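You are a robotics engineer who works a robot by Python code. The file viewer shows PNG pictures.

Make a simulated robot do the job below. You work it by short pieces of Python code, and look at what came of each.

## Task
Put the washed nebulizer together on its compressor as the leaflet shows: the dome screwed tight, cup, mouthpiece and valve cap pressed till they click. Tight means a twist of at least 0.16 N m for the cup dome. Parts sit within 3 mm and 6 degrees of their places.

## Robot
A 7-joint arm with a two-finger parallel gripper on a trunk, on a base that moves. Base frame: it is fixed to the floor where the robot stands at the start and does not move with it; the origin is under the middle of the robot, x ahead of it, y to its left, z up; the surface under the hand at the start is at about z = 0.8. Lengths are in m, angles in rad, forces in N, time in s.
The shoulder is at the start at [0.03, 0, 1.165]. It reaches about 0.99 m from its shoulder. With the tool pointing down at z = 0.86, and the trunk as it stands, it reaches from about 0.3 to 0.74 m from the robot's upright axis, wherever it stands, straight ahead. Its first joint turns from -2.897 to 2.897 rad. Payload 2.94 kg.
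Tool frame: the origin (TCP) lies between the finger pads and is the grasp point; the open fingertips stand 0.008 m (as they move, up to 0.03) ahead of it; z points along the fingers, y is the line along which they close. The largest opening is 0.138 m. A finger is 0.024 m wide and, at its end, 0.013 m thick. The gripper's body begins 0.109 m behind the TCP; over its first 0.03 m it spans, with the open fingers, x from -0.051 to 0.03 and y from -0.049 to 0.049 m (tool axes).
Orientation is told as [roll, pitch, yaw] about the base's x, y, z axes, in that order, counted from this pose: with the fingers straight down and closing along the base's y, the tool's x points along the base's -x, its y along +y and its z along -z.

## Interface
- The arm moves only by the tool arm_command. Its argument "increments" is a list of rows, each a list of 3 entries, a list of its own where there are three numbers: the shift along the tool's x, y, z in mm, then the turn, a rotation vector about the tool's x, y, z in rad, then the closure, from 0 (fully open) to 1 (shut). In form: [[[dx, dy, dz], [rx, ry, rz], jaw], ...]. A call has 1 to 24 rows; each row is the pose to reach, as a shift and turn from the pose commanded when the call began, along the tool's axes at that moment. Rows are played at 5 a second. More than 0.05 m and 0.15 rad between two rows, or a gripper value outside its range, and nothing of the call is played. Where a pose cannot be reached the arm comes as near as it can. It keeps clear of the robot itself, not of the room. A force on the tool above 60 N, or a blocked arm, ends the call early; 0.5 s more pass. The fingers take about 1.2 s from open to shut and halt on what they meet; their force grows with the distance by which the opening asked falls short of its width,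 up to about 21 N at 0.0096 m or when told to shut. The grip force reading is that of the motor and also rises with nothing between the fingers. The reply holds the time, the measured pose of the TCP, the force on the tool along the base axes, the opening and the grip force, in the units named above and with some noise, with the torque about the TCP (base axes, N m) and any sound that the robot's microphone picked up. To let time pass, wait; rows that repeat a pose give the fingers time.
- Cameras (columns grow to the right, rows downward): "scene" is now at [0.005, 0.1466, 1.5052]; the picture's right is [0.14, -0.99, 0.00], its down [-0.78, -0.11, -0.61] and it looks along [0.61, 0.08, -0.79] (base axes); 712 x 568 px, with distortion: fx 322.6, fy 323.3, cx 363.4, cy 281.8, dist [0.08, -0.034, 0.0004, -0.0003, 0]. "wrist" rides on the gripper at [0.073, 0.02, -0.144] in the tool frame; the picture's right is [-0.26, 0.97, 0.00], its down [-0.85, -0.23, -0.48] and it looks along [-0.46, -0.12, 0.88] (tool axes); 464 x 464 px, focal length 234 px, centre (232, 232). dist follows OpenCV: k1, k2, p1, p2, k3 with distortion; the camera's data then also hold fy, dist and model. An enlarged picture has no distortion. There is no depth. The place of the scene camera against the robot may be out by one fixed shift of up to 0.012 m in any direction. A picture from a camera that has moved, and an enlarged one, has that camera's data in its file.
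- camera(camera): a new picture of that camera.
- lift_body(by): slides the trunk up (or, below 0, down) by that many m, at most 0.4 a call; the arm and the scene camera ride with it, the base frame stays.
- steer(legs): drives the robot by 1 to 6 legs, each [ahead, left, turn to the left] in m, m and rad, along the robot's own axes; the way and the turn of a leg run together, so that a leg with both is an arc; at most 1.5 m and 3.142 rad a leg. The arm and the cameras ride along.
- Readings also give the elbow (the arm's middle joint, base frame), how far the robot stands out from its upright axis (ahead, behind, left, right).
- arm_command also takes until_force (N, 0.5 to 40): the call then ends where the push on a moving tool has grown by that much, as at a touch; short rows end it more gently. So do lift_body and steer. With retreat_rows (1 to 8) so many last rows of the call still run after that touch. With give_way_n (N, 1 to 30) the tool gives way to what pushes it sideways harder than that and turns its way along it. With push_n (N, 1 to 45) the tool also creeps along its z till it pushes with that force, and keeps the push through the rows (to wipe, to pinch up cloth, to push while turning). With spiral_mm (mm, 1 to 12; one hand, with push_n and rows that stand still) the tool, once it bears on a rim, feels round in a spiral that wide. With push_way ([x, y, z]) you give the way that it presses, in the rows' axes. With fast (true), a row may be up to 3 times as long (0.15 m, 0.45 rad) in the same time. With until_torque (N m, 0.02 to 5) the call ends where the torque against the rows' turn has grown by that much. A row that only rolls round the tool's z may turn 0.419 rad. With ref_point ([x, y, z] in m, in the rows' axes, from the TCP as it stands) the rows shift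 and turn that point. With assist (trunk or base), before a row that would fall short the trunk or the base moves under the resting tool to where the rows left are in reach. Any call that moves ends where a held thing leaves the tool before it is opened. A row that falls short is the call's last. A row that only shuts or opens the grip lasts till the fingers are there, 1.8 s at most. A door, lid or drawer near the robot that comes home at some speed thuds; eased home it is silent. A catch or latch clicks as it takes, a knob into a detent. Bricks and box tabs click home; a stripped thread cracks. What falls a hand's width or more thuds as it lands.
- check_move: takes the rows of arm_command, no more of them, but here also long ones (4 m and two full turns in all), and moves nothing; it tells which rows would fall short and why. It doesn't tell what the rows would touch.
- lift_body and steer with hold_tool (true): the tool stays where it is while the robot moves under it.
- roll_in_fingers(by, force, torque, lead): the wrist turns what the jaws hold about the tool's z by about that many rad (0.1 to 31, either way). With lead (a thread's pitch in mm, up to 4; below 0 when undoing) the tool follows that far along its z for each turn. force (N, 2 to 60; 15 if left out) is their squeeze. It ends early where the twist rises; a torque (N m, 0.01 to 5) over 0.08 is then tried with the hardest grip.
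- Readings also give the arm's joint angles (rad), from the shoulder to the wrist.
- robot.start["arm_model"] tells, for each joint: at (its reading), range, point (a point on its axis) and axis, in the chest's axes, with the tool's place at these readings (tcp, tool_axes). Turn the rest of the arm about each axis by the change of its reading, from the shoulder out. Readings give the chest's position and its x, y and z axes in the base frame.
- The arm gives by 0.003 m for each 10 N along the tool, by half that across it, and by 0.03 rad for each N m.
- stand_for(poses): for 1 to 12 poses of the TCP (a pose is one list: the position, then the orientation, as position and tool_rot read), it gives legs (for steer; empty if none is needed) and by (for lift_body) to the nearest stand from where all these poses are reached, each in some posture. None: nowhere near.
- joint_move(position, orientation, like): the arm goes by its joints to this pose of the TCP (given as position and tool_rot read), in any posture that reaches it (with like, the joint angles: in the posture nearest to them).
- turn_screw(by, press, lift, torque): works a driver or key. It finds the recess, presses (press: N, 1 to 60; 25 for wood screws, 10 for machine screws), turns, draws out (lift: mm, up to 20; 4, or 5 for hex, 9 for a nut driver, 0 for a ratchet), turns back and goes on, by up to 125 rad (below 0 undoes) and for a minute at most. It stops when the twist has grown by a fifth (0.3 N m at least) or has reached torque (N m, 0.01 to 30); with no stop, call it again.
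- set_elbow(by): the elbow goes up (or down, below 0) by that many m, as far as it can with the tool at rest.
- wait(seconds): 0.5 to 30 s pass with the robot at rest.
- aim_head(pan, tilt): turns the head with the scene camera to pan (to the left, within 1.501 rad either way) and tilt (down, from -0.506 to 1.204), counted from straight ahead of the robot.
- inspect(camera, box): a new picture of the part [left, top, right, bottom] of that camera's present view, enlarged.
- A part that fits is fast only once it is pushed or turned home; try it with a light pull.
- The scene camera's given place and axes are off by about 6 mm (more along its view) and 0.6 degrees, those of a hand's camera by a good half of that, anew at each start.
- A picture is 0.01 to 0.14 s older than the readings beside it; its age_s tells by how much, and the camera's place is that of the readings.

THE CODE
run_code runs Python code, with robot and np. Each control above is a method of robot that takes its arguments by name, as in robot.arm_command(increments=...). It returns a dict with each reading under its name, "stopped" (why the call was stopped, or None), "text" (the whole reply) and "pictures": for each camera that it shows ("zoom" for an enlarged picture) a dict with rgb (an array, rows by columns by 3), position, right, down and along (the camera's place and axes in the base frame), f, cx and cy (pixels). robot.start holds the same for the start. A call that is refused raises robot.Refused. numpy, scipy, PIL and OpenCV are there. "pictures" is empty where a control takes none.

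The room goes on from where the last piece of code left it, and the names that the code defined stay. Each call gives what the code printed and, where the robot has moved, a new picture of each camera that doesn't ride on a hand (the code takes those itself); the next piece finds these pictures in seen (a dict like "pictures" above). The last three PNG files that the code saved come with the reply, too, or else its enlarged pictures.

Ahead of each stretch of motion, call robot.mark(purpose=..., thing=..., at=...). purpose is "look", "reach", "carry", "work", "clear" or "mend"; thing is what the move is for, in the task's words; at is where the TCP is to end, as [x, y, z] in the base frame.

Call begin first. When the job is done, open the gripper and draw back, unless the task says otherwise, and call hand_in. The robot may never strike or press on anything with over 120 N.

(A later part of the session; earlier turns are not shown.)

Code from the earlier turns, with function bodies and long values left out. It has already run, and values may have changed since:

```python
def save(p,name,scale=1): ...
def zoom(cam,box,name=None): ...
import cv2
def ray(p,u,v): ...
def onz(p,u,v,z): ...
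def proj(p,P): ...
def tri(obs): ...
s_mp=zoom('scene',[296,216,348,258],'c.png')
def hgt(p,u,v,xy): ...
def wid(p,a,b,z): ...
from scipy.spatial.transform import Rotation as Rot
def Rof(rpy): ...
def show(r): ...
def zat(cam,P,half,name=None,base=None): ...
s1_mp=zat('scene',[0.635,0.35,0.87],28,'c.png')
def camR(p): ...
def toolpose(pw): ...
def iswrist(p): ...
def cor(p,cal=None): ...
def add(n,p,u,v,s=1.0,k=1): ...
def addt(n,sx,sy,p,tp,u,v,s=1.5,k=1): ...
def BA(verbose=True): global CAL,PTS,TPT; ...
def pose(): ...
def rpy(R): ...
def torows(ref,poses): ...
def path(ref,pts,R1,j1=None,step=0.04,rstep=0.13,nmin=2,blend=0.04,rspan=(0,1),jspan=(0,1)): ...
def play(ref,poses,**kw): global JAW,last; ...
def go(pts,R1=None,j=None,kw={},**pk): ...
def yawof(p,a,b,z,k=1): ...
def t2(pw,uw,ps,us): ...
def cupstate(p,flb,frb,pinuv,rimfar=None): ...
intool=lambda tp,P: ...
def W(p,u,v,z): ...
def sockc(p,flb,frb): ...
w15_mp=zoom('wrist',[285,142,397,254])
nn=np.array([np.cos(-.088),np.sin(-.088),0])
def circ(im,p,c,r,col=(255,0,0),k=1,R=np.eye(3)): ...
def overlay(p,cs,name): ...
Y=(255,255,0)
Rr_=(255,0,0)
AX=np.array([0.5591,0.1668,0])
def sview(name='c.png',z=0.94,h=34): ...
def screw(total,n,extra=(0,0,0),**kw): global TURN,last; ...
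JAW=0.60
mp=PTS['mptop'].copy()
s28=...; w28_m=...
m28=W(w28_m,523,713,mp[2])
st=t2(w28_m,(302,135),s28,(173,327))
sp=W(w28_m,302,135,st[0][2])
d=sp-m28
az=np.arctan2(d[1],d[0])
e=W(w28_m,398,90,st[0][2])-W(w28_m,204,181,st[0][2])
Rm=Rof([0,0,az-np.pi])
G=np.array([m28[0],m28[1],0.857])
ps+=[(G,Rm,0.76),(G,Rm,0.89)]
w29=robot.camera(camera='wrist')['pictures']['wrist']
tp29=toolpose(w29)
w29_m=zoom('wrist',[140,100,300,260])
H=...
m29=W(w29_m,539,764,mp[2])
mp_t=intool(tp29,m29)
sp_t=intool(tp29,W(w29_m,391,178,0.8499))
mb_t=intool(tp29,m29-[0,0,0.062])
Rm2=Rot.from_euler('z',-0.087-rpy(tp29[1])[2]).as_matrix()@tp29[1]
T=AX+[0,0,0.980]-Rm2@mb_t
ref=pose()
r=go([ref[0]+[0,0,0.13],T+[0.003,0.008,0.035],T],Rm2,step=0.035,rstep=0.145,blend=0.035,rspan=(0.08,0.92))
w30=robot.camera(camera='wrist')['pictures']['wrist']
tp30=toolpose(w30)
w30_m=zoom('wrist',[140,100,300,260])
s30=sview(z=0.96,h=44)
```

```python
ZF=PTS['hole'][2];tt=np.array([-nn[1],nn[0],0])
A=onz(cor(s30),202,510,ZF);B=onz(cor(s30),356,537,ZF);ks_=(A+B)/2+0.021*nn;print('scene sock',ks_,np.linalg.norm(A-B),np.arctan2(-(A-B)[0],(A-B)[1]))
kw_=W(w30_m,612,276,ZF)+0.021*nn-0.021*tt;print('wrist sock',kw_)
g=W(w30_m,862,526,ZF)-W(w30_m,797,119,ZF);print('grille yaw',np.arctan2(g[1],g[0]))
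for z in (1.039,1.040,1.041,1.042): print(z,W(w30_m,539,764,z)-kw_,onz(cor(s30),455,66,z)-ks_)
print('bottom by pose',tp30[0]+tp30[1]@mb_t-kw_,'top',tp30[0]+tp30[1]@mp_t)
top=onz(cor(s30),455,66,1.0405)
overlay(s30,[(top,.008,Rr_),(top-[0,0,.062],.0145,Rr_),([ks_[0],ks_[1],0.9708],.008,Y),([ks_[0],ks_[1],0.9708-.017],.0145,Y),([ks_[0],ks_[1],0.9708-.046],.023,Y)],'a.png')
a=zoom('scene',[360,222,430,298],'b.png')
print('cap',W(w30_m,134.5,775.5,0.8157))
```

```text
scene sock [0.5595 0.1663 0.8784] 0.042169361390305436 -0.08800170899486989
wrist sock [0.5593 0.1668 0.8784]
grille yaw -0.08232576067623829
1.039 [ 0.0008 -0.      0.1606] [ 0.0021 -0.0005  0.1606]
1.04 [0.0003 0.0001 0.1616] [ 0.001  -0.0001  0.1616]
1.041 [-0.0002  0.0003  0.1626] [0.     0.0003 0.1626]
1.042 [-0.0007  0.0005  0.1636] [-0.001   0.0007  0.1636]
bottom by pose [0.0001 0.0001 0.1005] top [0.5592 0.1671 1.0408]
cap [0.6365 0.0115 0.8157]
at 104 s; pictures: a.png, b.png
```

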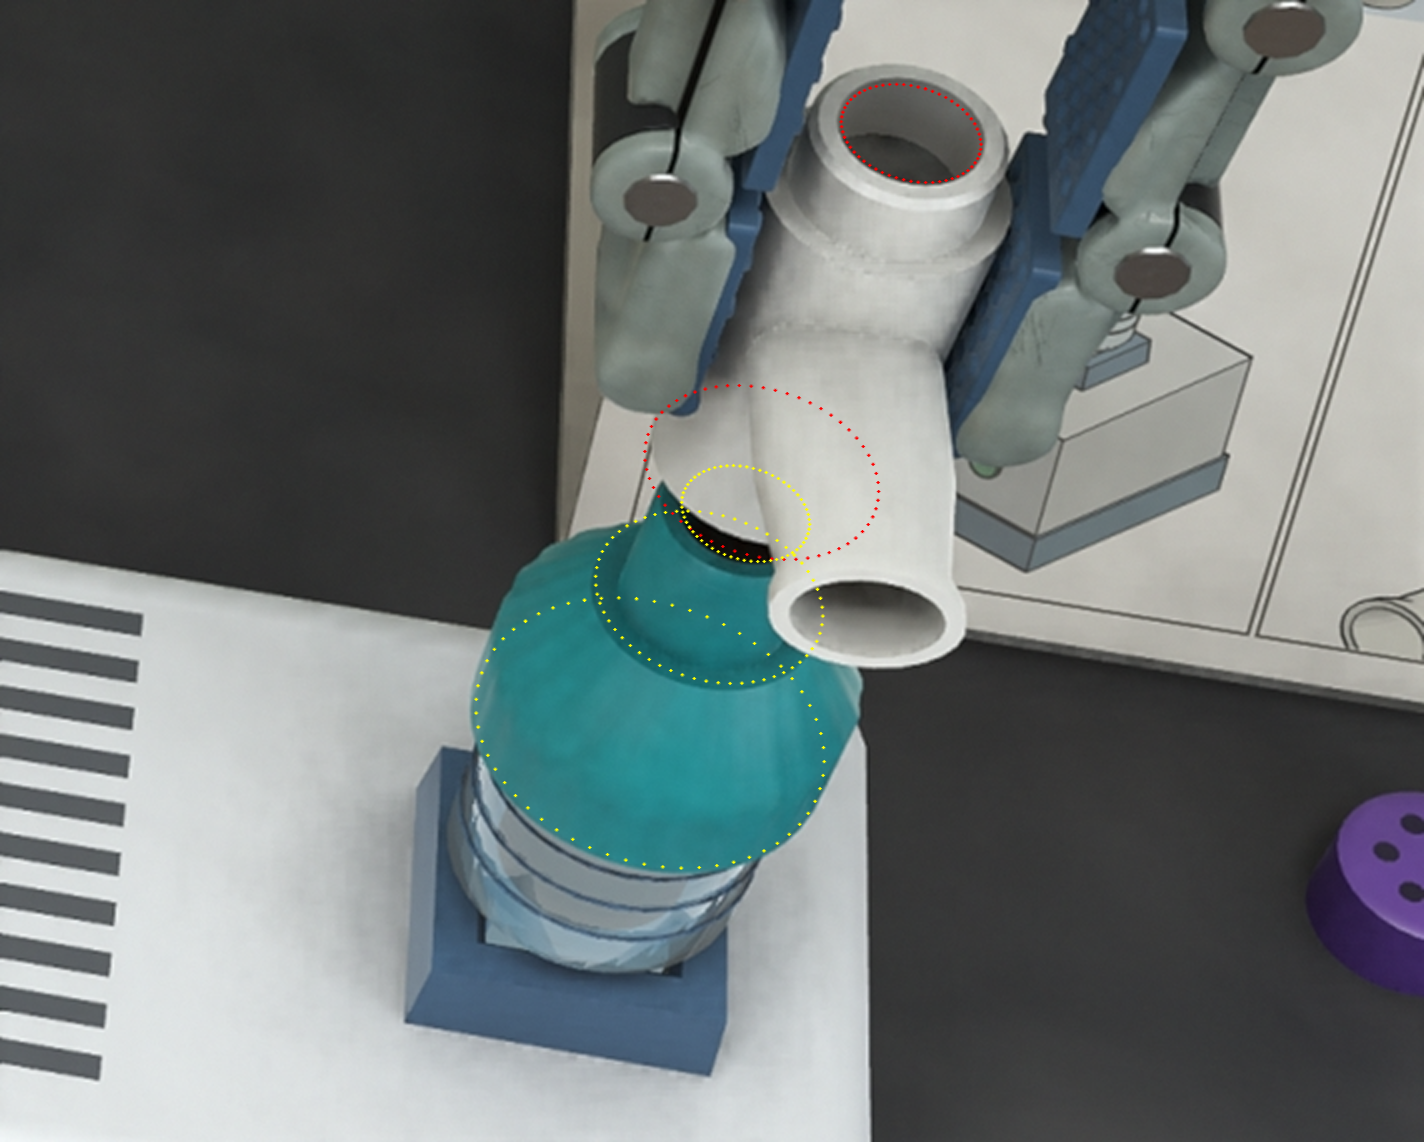

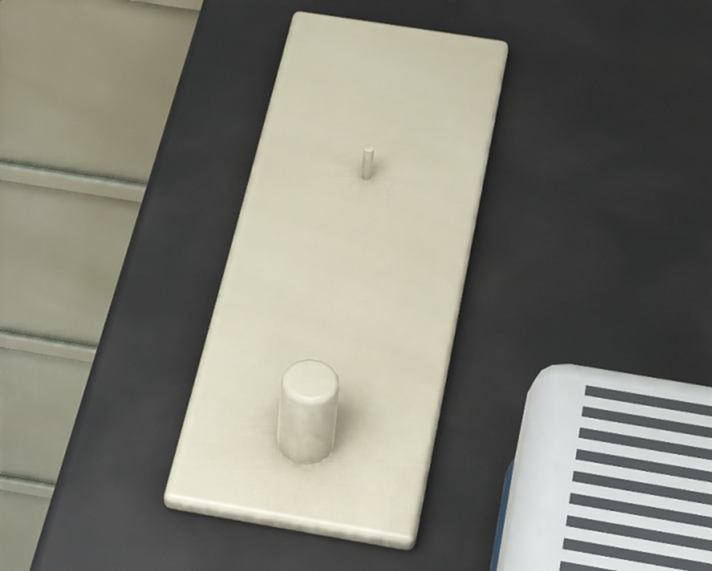

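```python
top1=onz(cor(s1_mp),346,287,mp[2])
overlay(s1_mp,[(top1,.008,Rr_),(top1-[0,0,.062],.0145,Rr_),(top1-[0,0,.060],.0140,(0,0,255)),(top1-[0,0,.009],.0145,(0,160,0))],'b.png')
top=onz(cor(s30),455,66,1.041)
overlay(s30,[(top,.008,Rr_),(top-[0,0,.062],.0145,Rr_),(top-[0,0,.060],.0140,(0,0,255)),(top-[0,0,.009],.0145,(0,160,0))],'a.png')
```

```text
at 104 s; pictures: b.png, a.png
```

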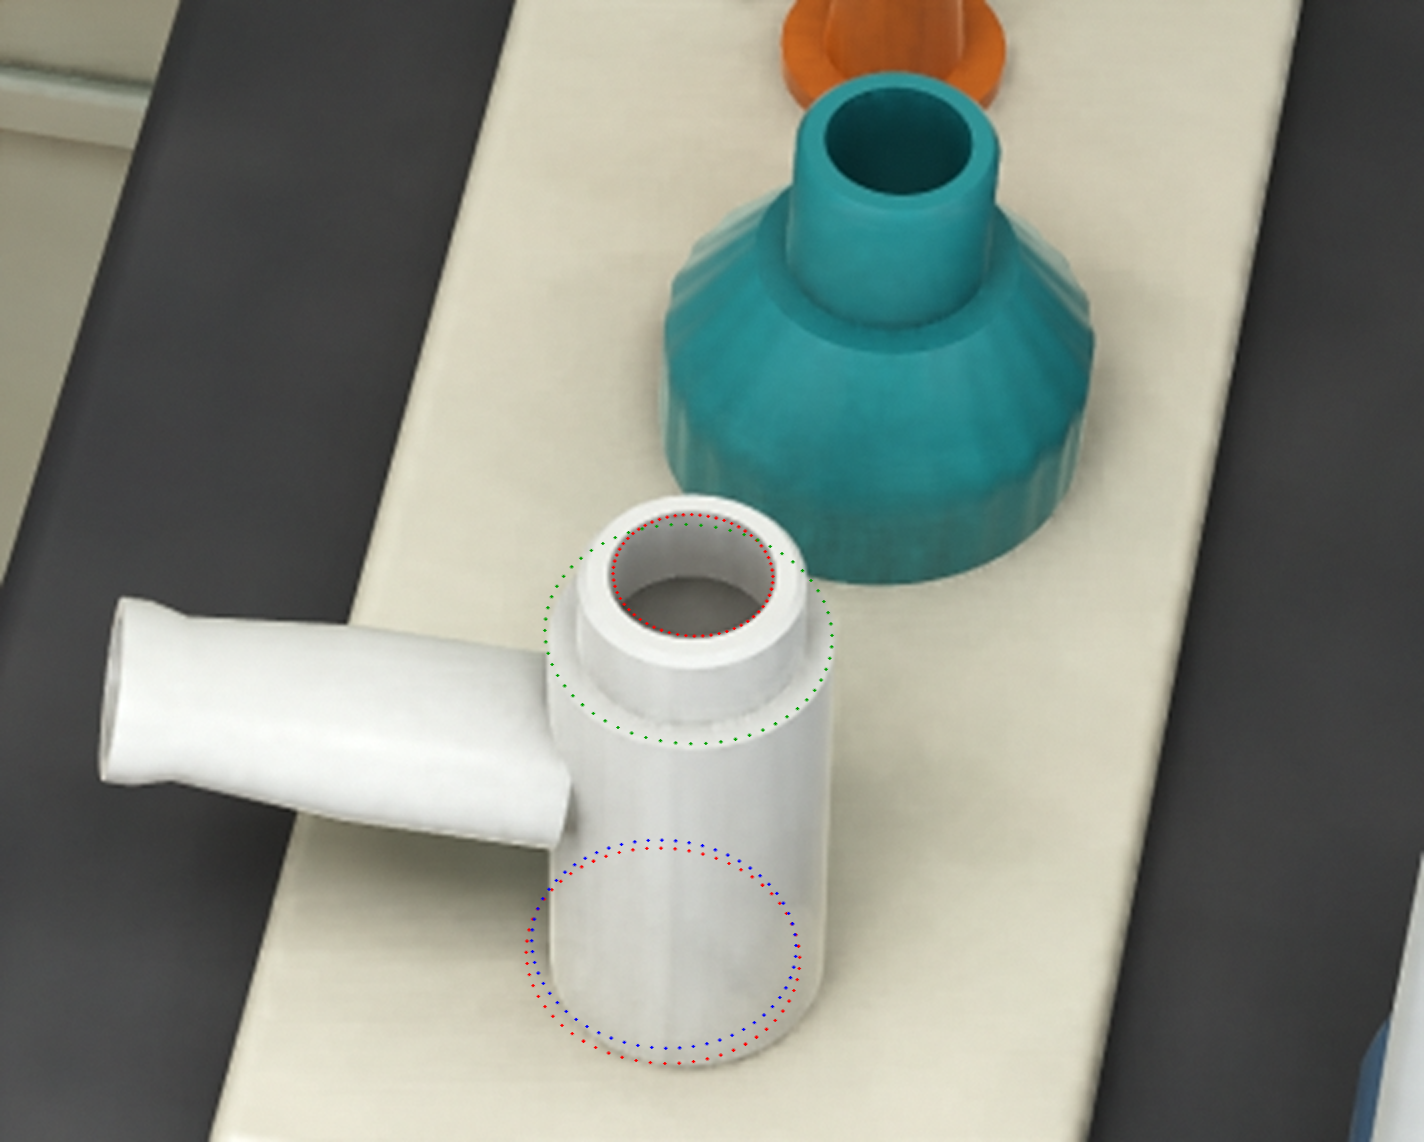

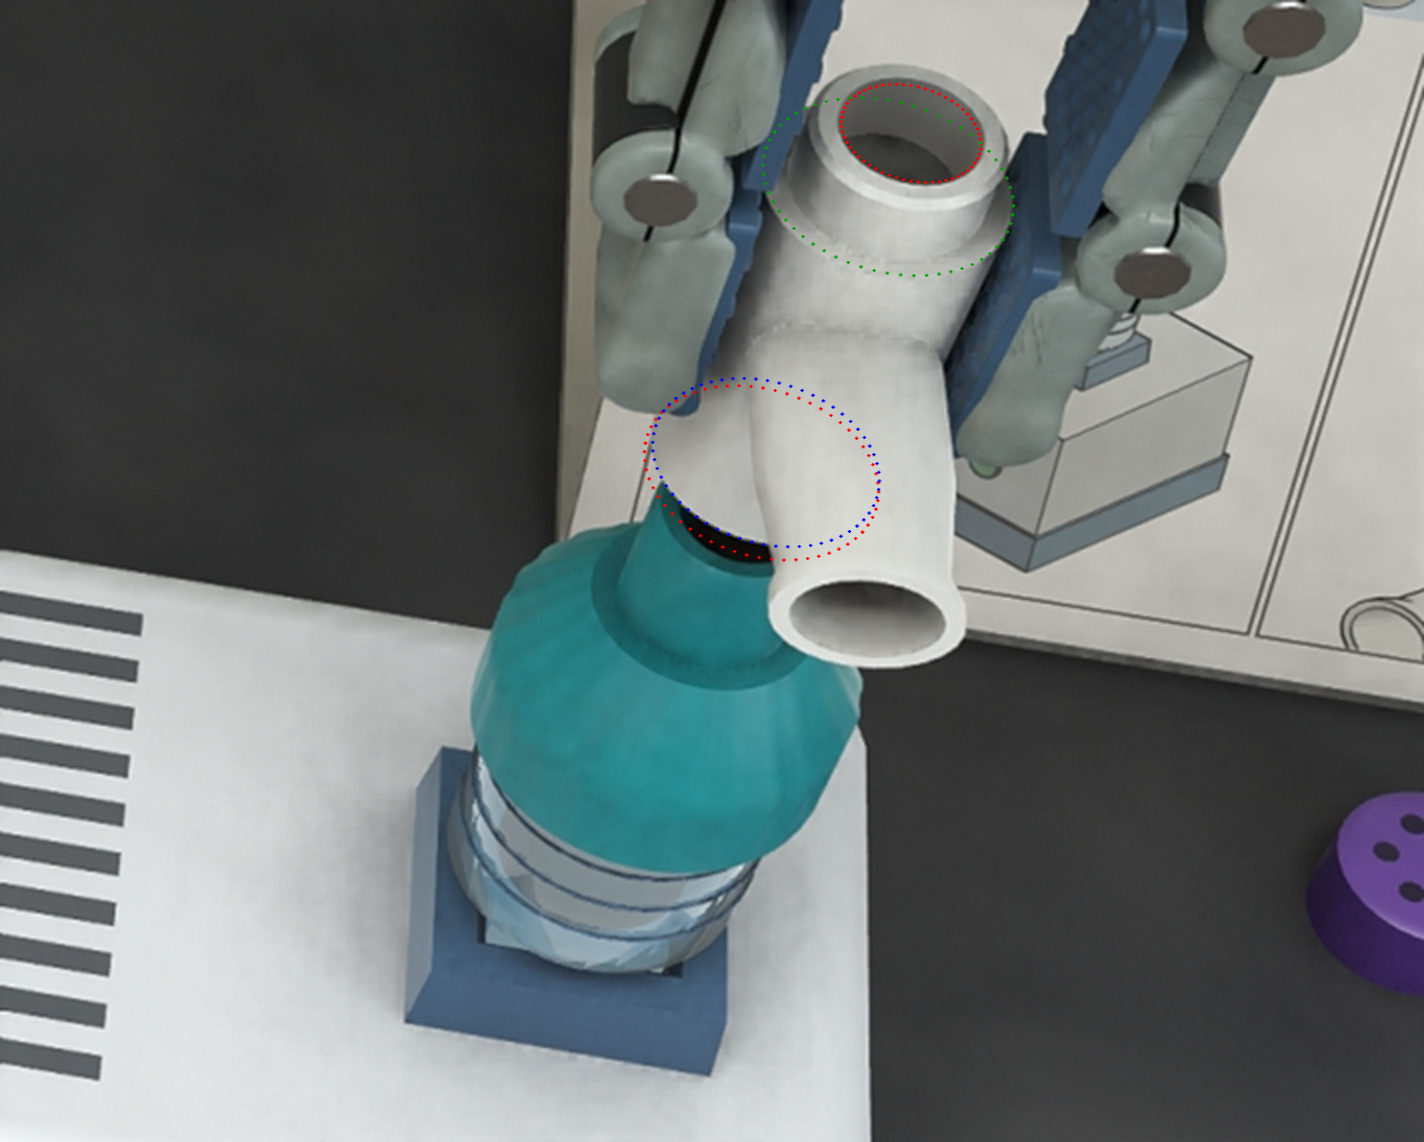

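```python
ref=pose();Rr=Rot.from_rotvec(0.040*tt+0.003*nn).as_matrix()@ref[1]
robot.mark(purpose='carry',thing='mouthpiece',at=list(AX+[0,0,1.004]))
r=go([ref[0]+[-.0004,-.0002,-.006]],Rr,nmin=3)
w31=robot.camera(camera='wrist')['pictures']['wrist'];tp31=toolpose(w31)
w31_m=zoom('wrist',[140,100,300,260]);s31=sview(z=0.96,h=44)
mb_t=mp_t+[-0.0025-0.0003,0,0.062]
bot=tp31[0]+tp31[1]@mb_t;top=tp31[0]+tp31[1]@mp_t;print(top,bot)
for p,nm in((w31_m,'a.png'),(s31,'c.png')): overlay(p,[(top,.008,Rr_),(bot,.0145,Rr_),(AX+[0,0,0.9708-.017],.0145,Y),(AX+[0,0,0.9708-.030],.024,Y)],nm)
```

```text
{'stopped': None, 'time': 104.9, 'position': [0.5592, 0.1676, 1.0242], 'tool_rot': [0.001, 0.045, -0.085], 'ft_force': [-0.3, -0.3, -0.6], 'moment': [-0.02, 0.02, 0.01], 'width': 0.0289, 'finger_force': 20.9, 'joint angles': [-0.045, 0.387, -0.14, 1.855, 0.065, 0.946, -0.04]}
  >> joints allow a turn about the tool's z of: [3.84, -3.84]
  pose [0.5586 0.1674 1.0223] [-0.0006  0.0431 -0.0838]
[0.5589 0.1676 1.0347] [0.559  0.1675 0.9726]
at 105 s; pictures: scene, a.png, c.png
```

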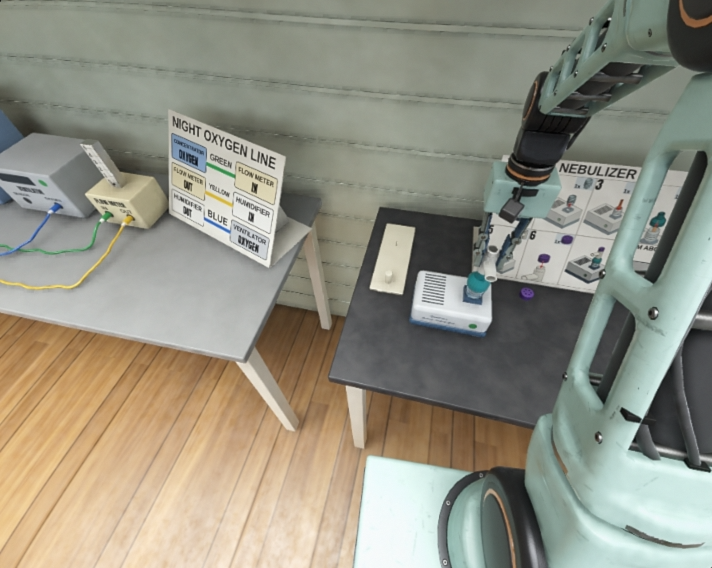

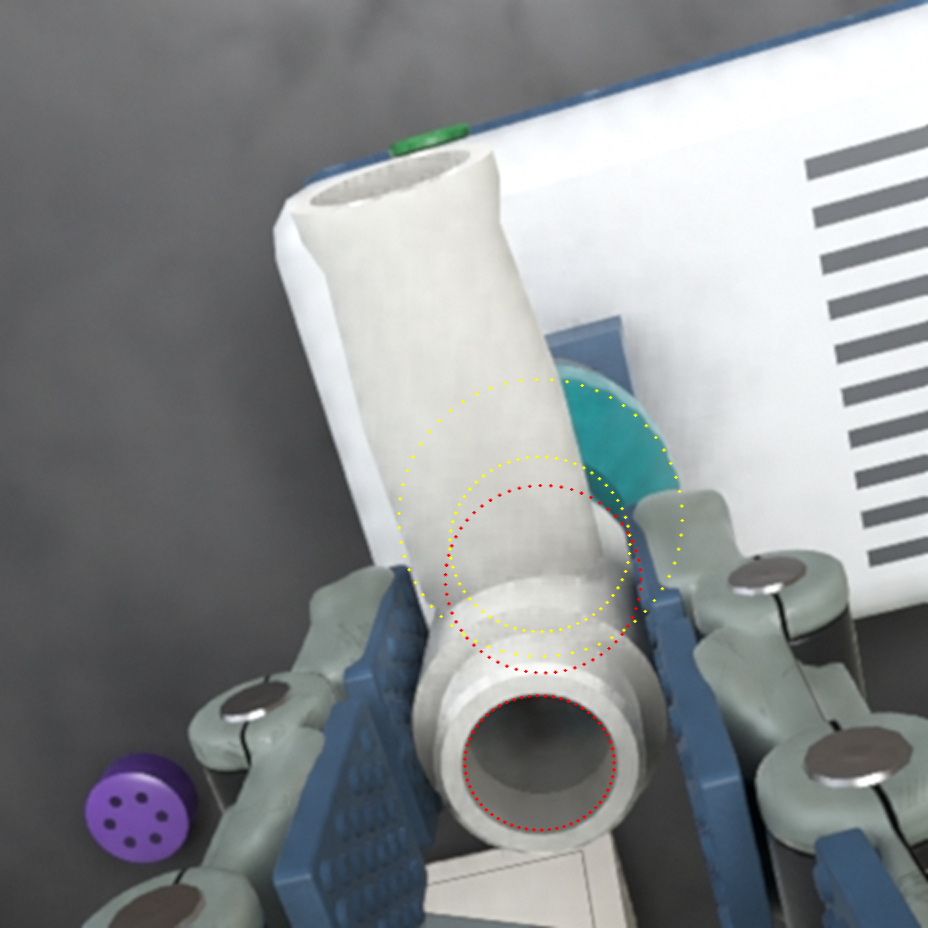

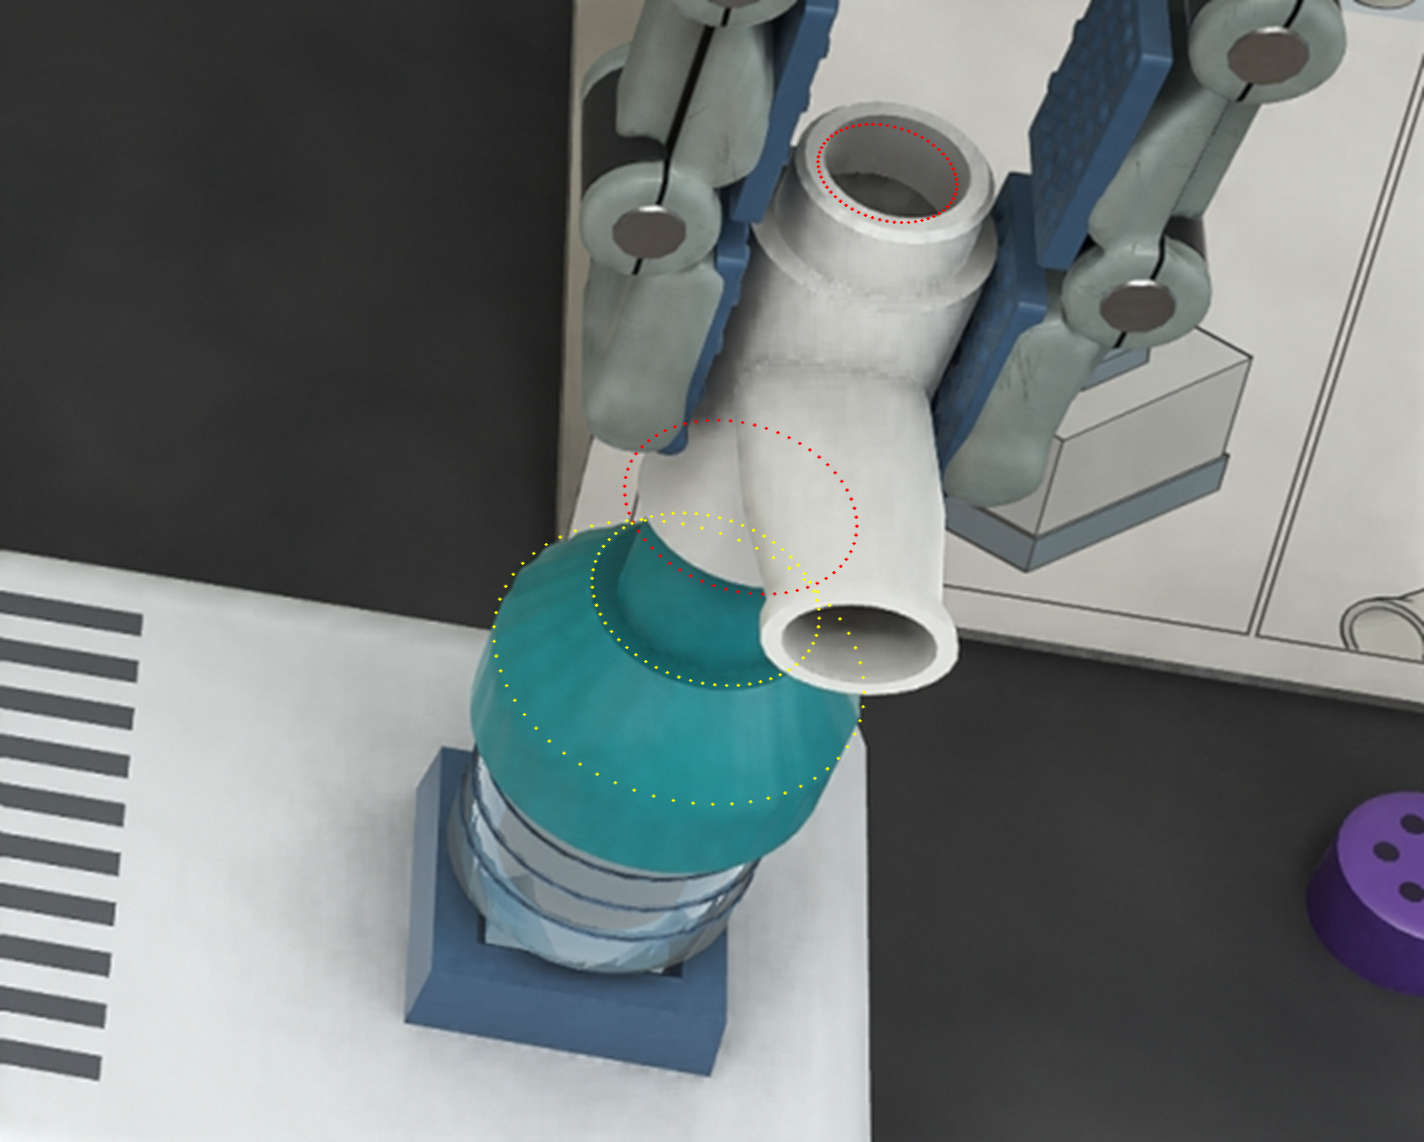

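```python
kw_=W(w31_m,620,316,ZF)+0.021*nn-0.021*tt;print('wrist sock',kw_)
best=None
for z in np.arange(1.032,1.038,0.00025):
    a=W(w31_m,539,764,z)-kw_;b=onz(cor(s31),448.3,83.2,z)-ks_;e=np.linalg.norm(a-b)
    if best is None or e<best[0]: best=(e,z,a,b)
print(best);off=(best[2]+best[3])/2;off[2]=0
assert np.linalg.norm(off)<0.002
ref=pose()
robot.mark(purpose='work',thing='mouthpiece',at=list(AX+[0,0,1.004]))
r=play(ref,[(ref[0]-off+[0,0,-d/1000],ref[1],JAW) for d in (1,2.5,4,6,8,10,12,14,15.5,17,18,19,20,21,22,23,24)],until_force=11)
w32=robot.camera(camera='wrist')['pictures']['wrist'];tp32=toolpose(w32)
w32_m=zoom('wrist',[140,100,300,260]);save(w32_m,'a.png',2);s32=sview(z=0.96,h=44)
```

```text
wrist sock [0.5596 0.1673 0.8784]
(np.float64(0.0001877335361242136), np.float64(1.0367500000000016), array([-0.0016,  0.0006,  0.1584]), array([-0.0016,  0.0007,  0.1584]))
{'stopped': "stopped in row 16: the force on the tool changed by as much as was asked; the commanded pose now lies on the row's line, as far along as the tool got", 'time': 108.6, 'position': [0.5602, 0.1678, 1.0052], 'tool_rot': [0.0, 0.045, -0.084], 'ft_force': [-2.6, 0.2, 1.8], 'moment': [0.02, 0.06, -0.01], 'width': 0.0289, 'finger_force': 20.6, 'joint angles': [-0.044, 0.421, -0.136, 1.864, 0.07, 0.908, -0.044]}
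  >> joints allow a turn about the tool's z of: [3.84, -3.84]
  >> stopped in row 16: the force on the tool changed by as much as was asked; the commanded pose now lies on the row's line, as far along as the tool got
  pose [0.5604 0.1663 1.0058] [ 0.0012  0.0436 -0.0832]
at 109 s; pictures: scene, a.png, c.png
```

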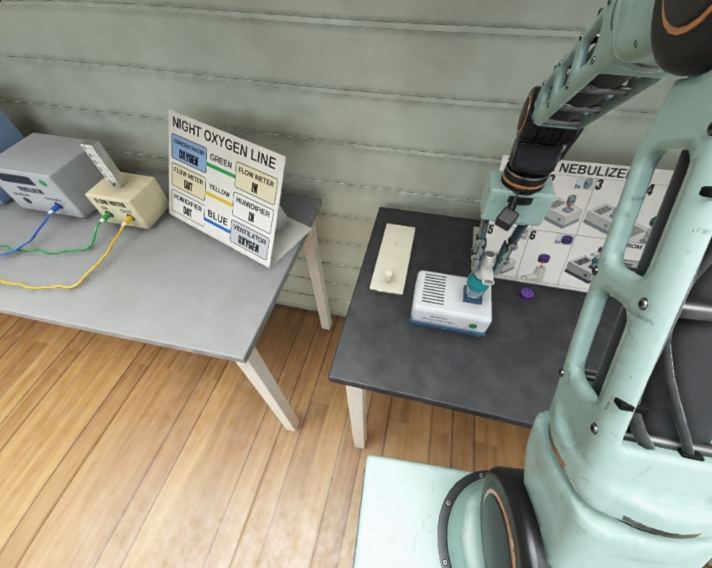

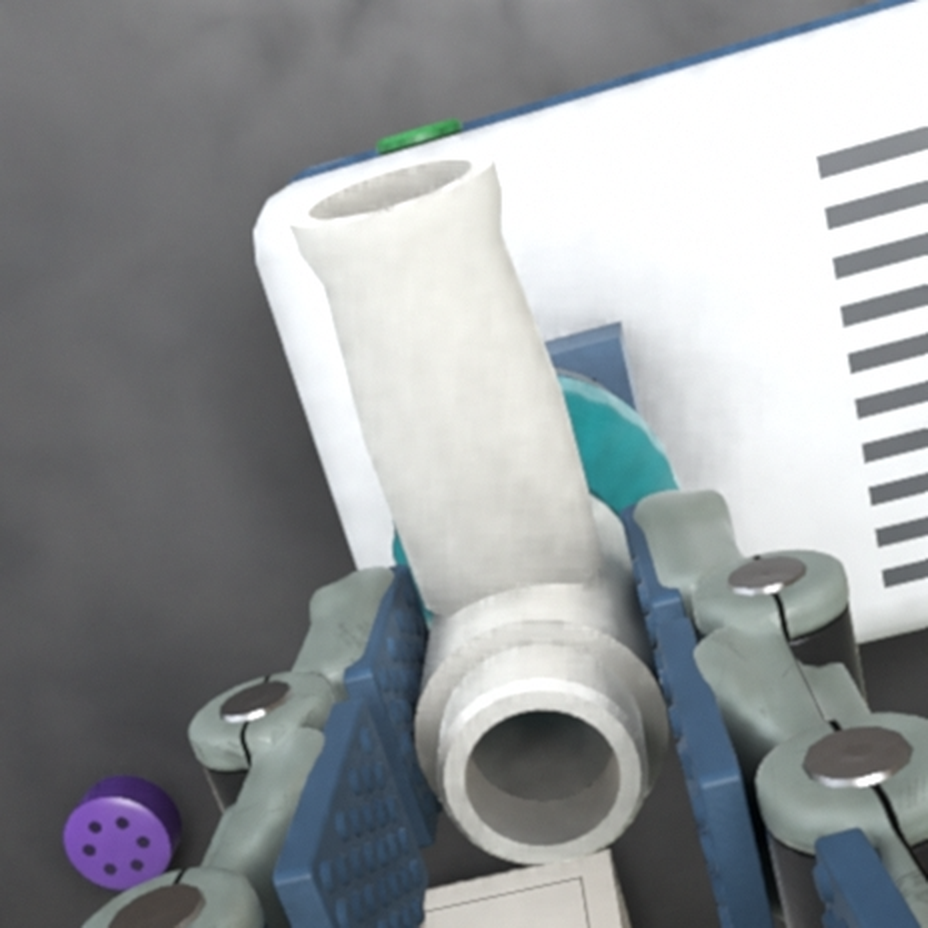

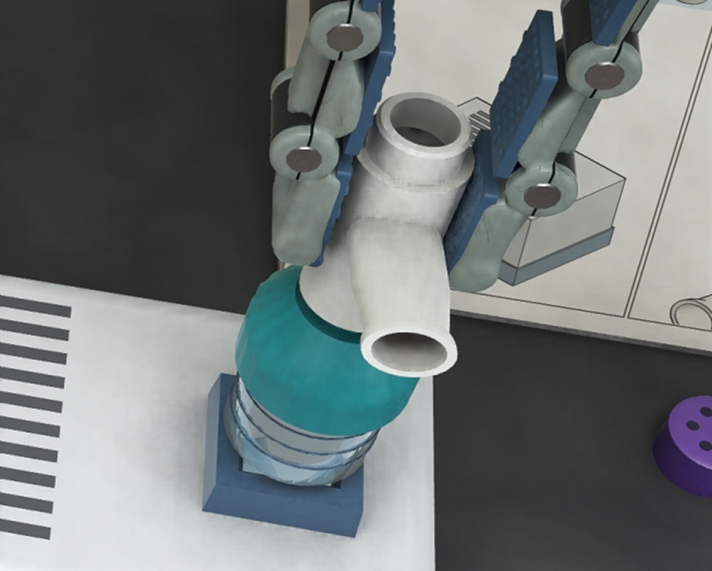

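```python
kw_=W(w32_m,621,322,ZF)+0.021*nn-0.021*tt;print('wrist sock',kw_)
for z in np.arange(1.016,1.0225,0.001):
    print(round(z,4),W(w32_m,540,778,z)-kw_,onz(cor(s32),425.7,122.3,z)-ks_)
s32z=zat('scene',AX+[0,0,0.985],26,None,cor(robot.camera(camera='scene')['pictures']['scene']))
K=np.array([ks_[0],ks_[1],0])
overlay(s32z,[(K+[0,0,0.9533],.0145,Y),(K+[0,0,0.9563],.0145,Rr_),(K+[0,0,0.9563+.062],.008,Rr_)],'a.png')
K2=np.array([kw_[0],kw_[1],0])
overlay(w32_m,[(K2+[0,0,0.9408],.024,Y),(K2+[0,0,0.9563],.0145,Rr_),(K2+[0,0,0.9563+.062],.008,Rr_)],'b.png')
```

```text
wrist sock [0.5601 0.1663 0.8784]
1.016 [ 0.0033 -0.0007  0.1376] [ 0.005  -0.0009  0.1376]
1.017 [ 0.0028 -0.0005  0.1386] [ 0.004  -0.0005  0.1386]
1.018 [ 0.0023 -0.0004  0.1396] [ 0.003  -0.0001  0.1396]
1.019 [ 0.0019 -0.0002  0.1406] [0.0021 0.0003 0.1406]
1.02 [ 0.0014 -0.      0.1416] [0.0011 0.0007 0.1416]
1.021 [0.0009 0.0002 0.1426] [0.0001 0.0011 0.1426]
1.022 [0.0004 0.0003 0.1436] [-0.0009  0.0015  0.1436]
at 109 s; pictures: a.png, b.png
```

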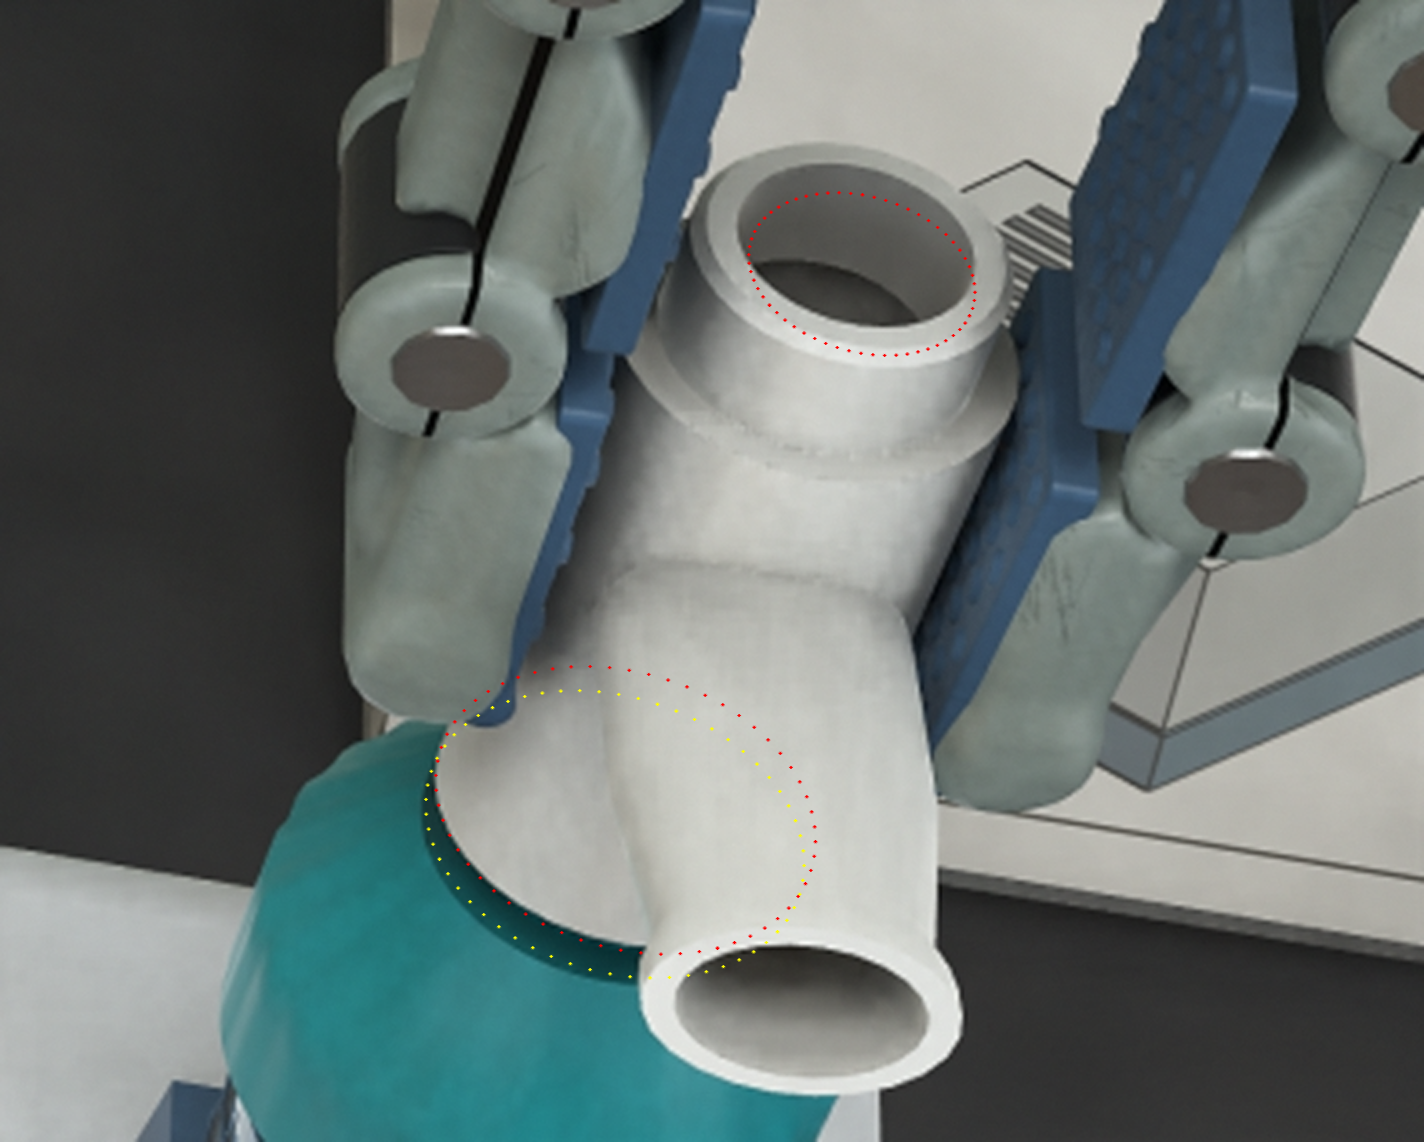

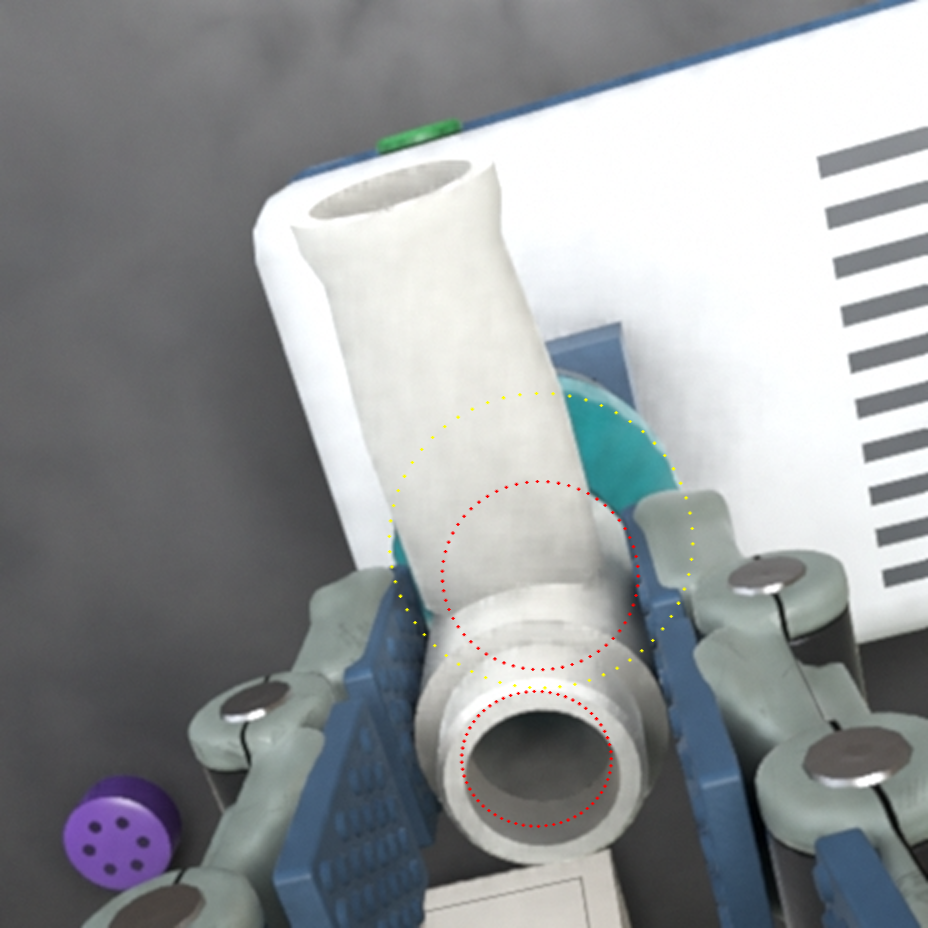

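```python
ref=pose();Rr=Rot.from_rotvec(-0.028*tt).as_matrix()@ref[1]
robot.mark(purpose='work',thing='mouthpiece',at=list(AX+[0,0,1.002]))
r=play(ref,[(ref[0]+[-.0016,0,-d/1000],Rr,JAW) for d in (0.2,1,2,3,4,5,6,7,8,9,10,11)],until_force=19)
w33=robot.camera(camera='wrist')['pictures']['wrist'];tp33=toolpose(w33)
w33_m=zoom('wrist',[140,100,300,260]);save(w33_m,'b.png',2)
s33z=zat('scene',AX+[0,0,0.985],26,None,cor(robot.camera(camera='scene')['pictures']['scene']))
overlay(s33z,[(K+[0,0,0.953],.0145,Y),(K+[0,0,0.953+.062],.008,Rr_)],'a.png')
```

```text
{'stopped': None, 'time': 111.2, 'position': [0.559, 0.1666, 1.0001], 'tool_rot': [-0.002, 0.011, -0.083], 'ft_force': [-2.9, 0.3, 13.1], 'moment': [0.0, 0.0, -0.02], 'width': 0.0289, 'finger_force': 20.9, 'joint angles': [-0.045, 0.407, -0.134, 1.906, 0.07, 0.846, -0.044]}
  >> joints allow a turn about the tool's z of: [3.84, -3.84]
  >> heard: snap
  pose [0.5583 0.1654 1.0016] [-0.0008  0.0092 -0.0839]
at 111 s; pictures: scene, b.png, a.png
```

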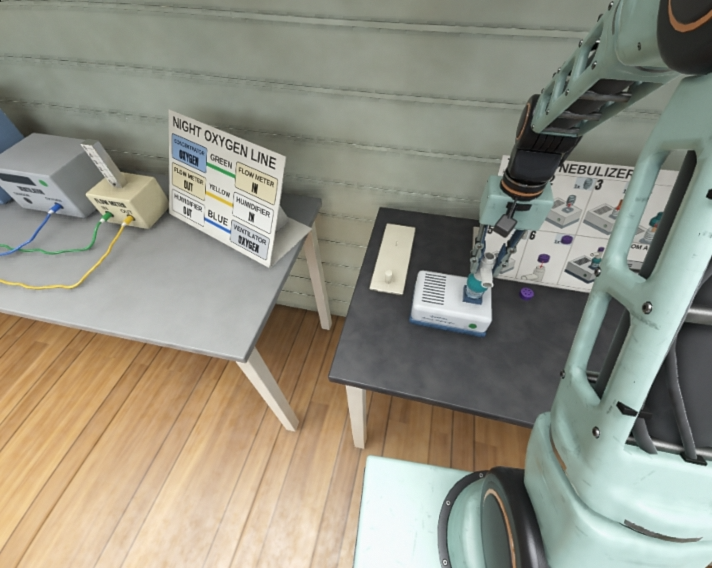

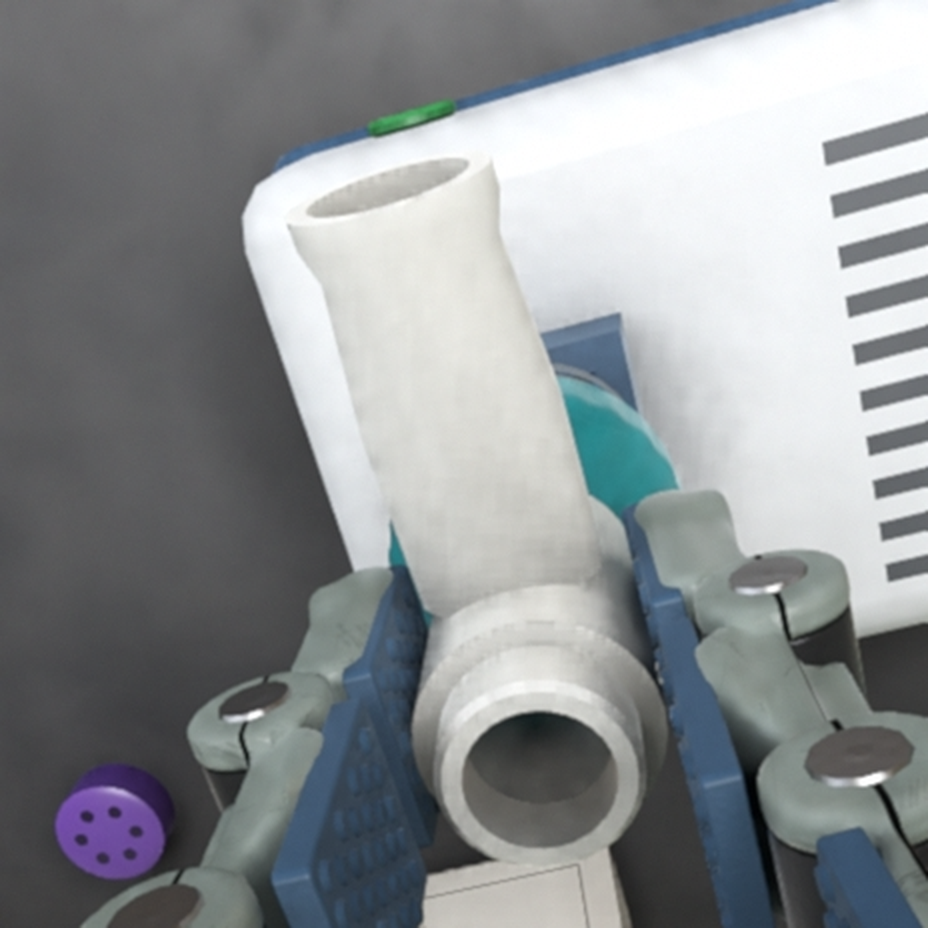

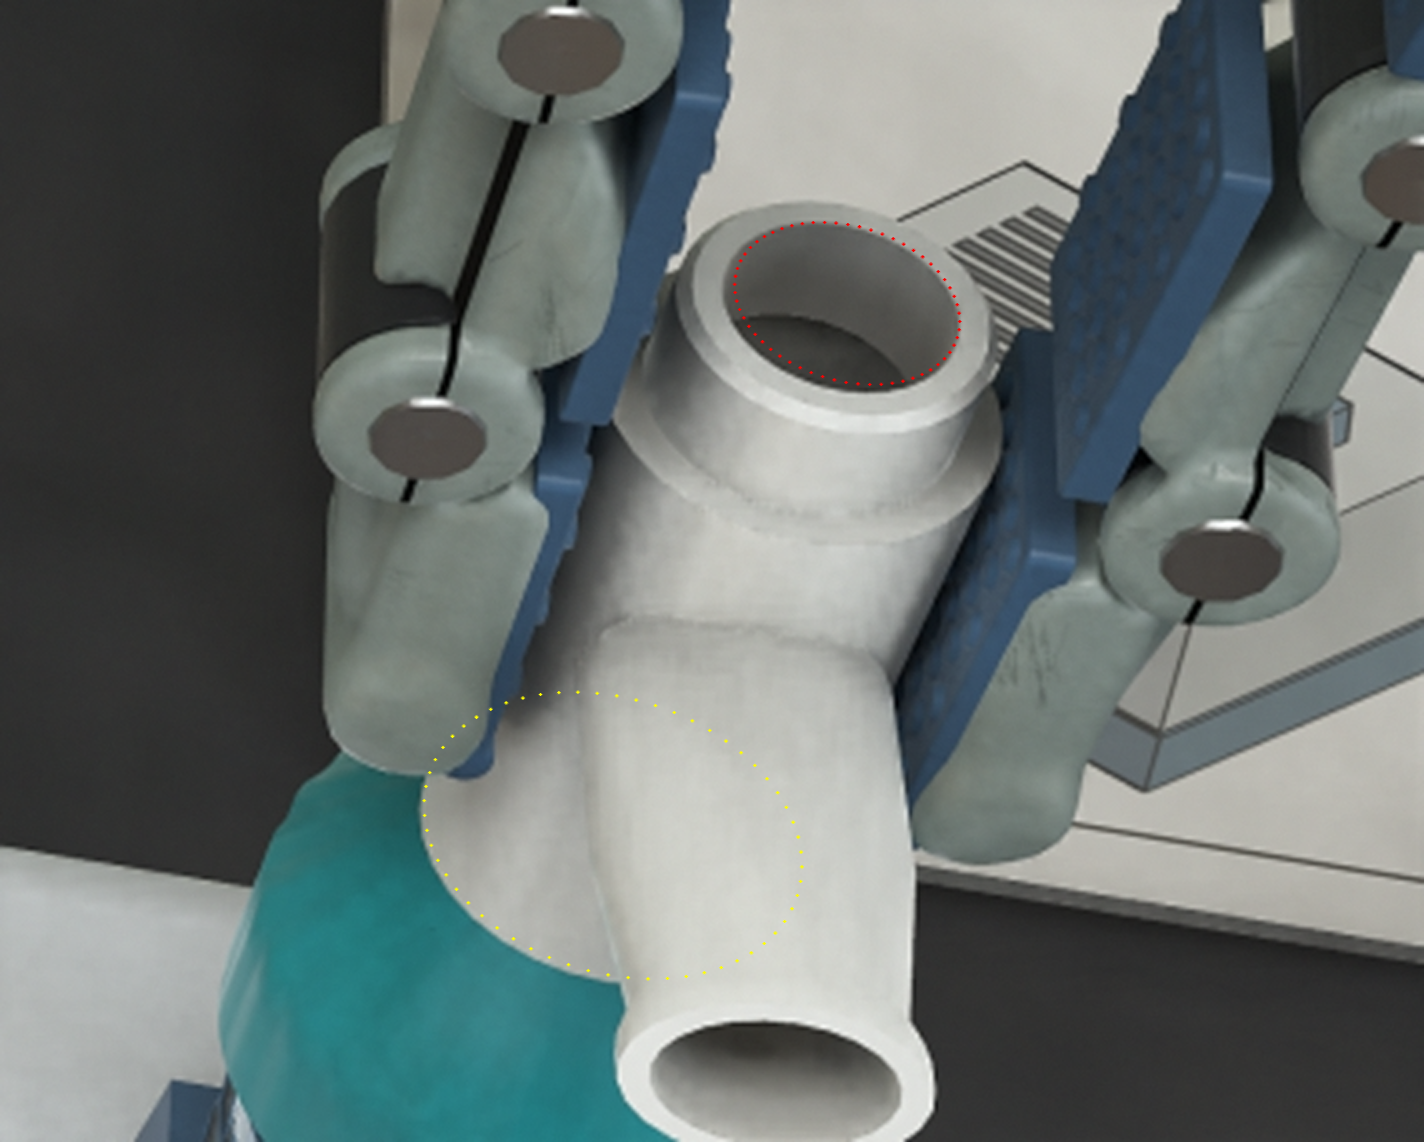

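```python
ref=pose()
robot.mark(purpose='work',thing='mouthpiece',at=list(ref[0]))
r=play(ref,[(ref[0]+[-.0003,0,d/1000],ref[1],JAW) for d in (1.2,2.2,2.9,3.4)],until_force=13)
```

```text
{'stopped': None, 'time': 112.2, 'position': [0.559, 0.1667, 1.0], 'tool_rot': [-0.002, 0.011, -0.083], 'ft_force': [-2.0, -0.2, 7.9], 'moment': [0.02, -0.04, 0.0], 'width': 0.0289, 'finger_force': 21.1, 'joint angles': [-0.045, 0.405, -0.136, 1.906, 0.068, 0.848, -0.042]}
  >> joints allow a turn about the tool's z of: [3.84, -3.84]
  pose [0.5584 0.1655 1.0015] [-0.0011  0.01   -0.0839]
at 112 s; pictures: scene
```

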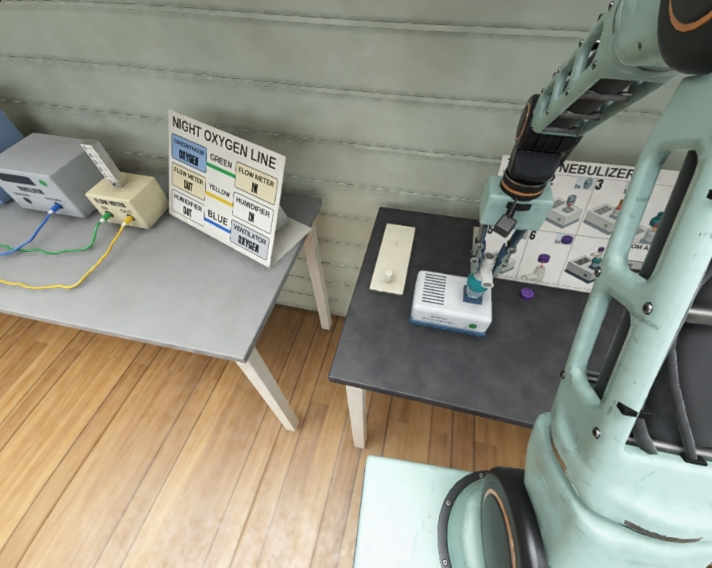

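```python
ref=pose()
r=play(ref,[(ref[0]+[-.0002,0,d/1000],ref[1],JAW) for d in (0.9,1.6,2.1,2.5,2.8)],until_force=9)
```

```text
{'stopped': None, 'time': 113.5, 'position': [0.559, 0.1666, 1.0], 'tool_rot': [-0.003, 0.013, -0.084], 'ft_force': [0.2, 0.5, 0.8], 'moment': [0.02, -0.05, 0.0], 'width': 0.0289, 'finger_force': 21.0, 'joint angles': [-0.045, 0.405, -0.134, 1.908, 0.068, 0.848, -0.044]}
  >> joints allow a turn about the tool's z of: [3.84, -3.84]
  pose [0.558  0.1666 1.001 ] [-0.0032  0.0126 -0.0837]
at 113 s; pictures: scene
```

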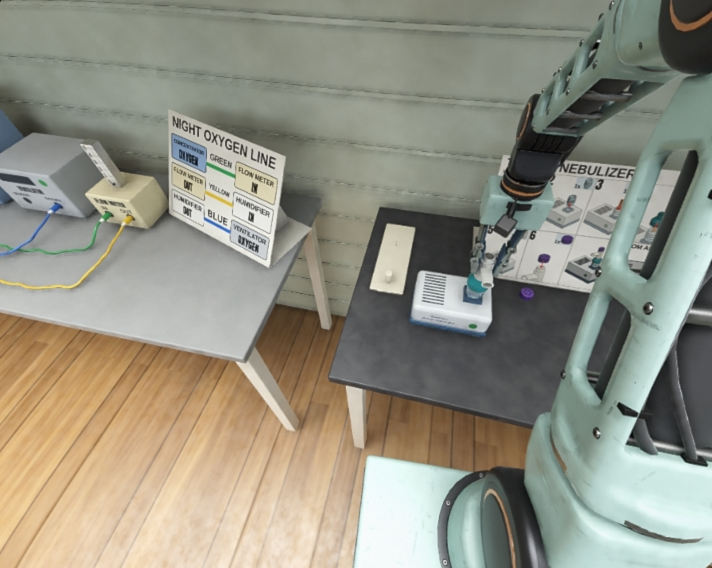

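```python
ref=pose()
r=play(ref,[(ref[0]+[0,0,d/1000],ref[1],JAW) for d in (0.5,0.9)],until_force=3.2)
if 'heard' not in r['text'] and r['ft_force'][2]<-0.9:
    ref=pose()
    robot.mark(purpose='clear',thing='mouthpiece',at=list(ref[0]))
    r=play(ref,[(ref[0]+[0,0,-.0013],ref[1],JAW),(ref[0]+[0,0,-.0013],ref[1],0.64)])
s34=sview(z=0.96,h=44)
```

```text
{'stopped': None, 'time': 114.0, 'position': [0.559, 0.1665, 1.0], 'tool_rot': [-0.002, 0.013, -0.084], 'ft_force': [-0.6, 2.1, 0.7], 'moment': [0.04, -0.02, -0.02], 'width': 0.0289, 'finger_force': 20.4, 'joint angles': [-0.044, 0.405, -0.134, 1.906, 0.072, 0.85, -0.045]}
  >> joints allow a turn about the tool's z of: [3.84, -3.84]
  pose [0.5581 0.1664 1.001 ] [-0.0016  0.0131 -0.0836]
at 114 s; pictures: scene, c.png
```

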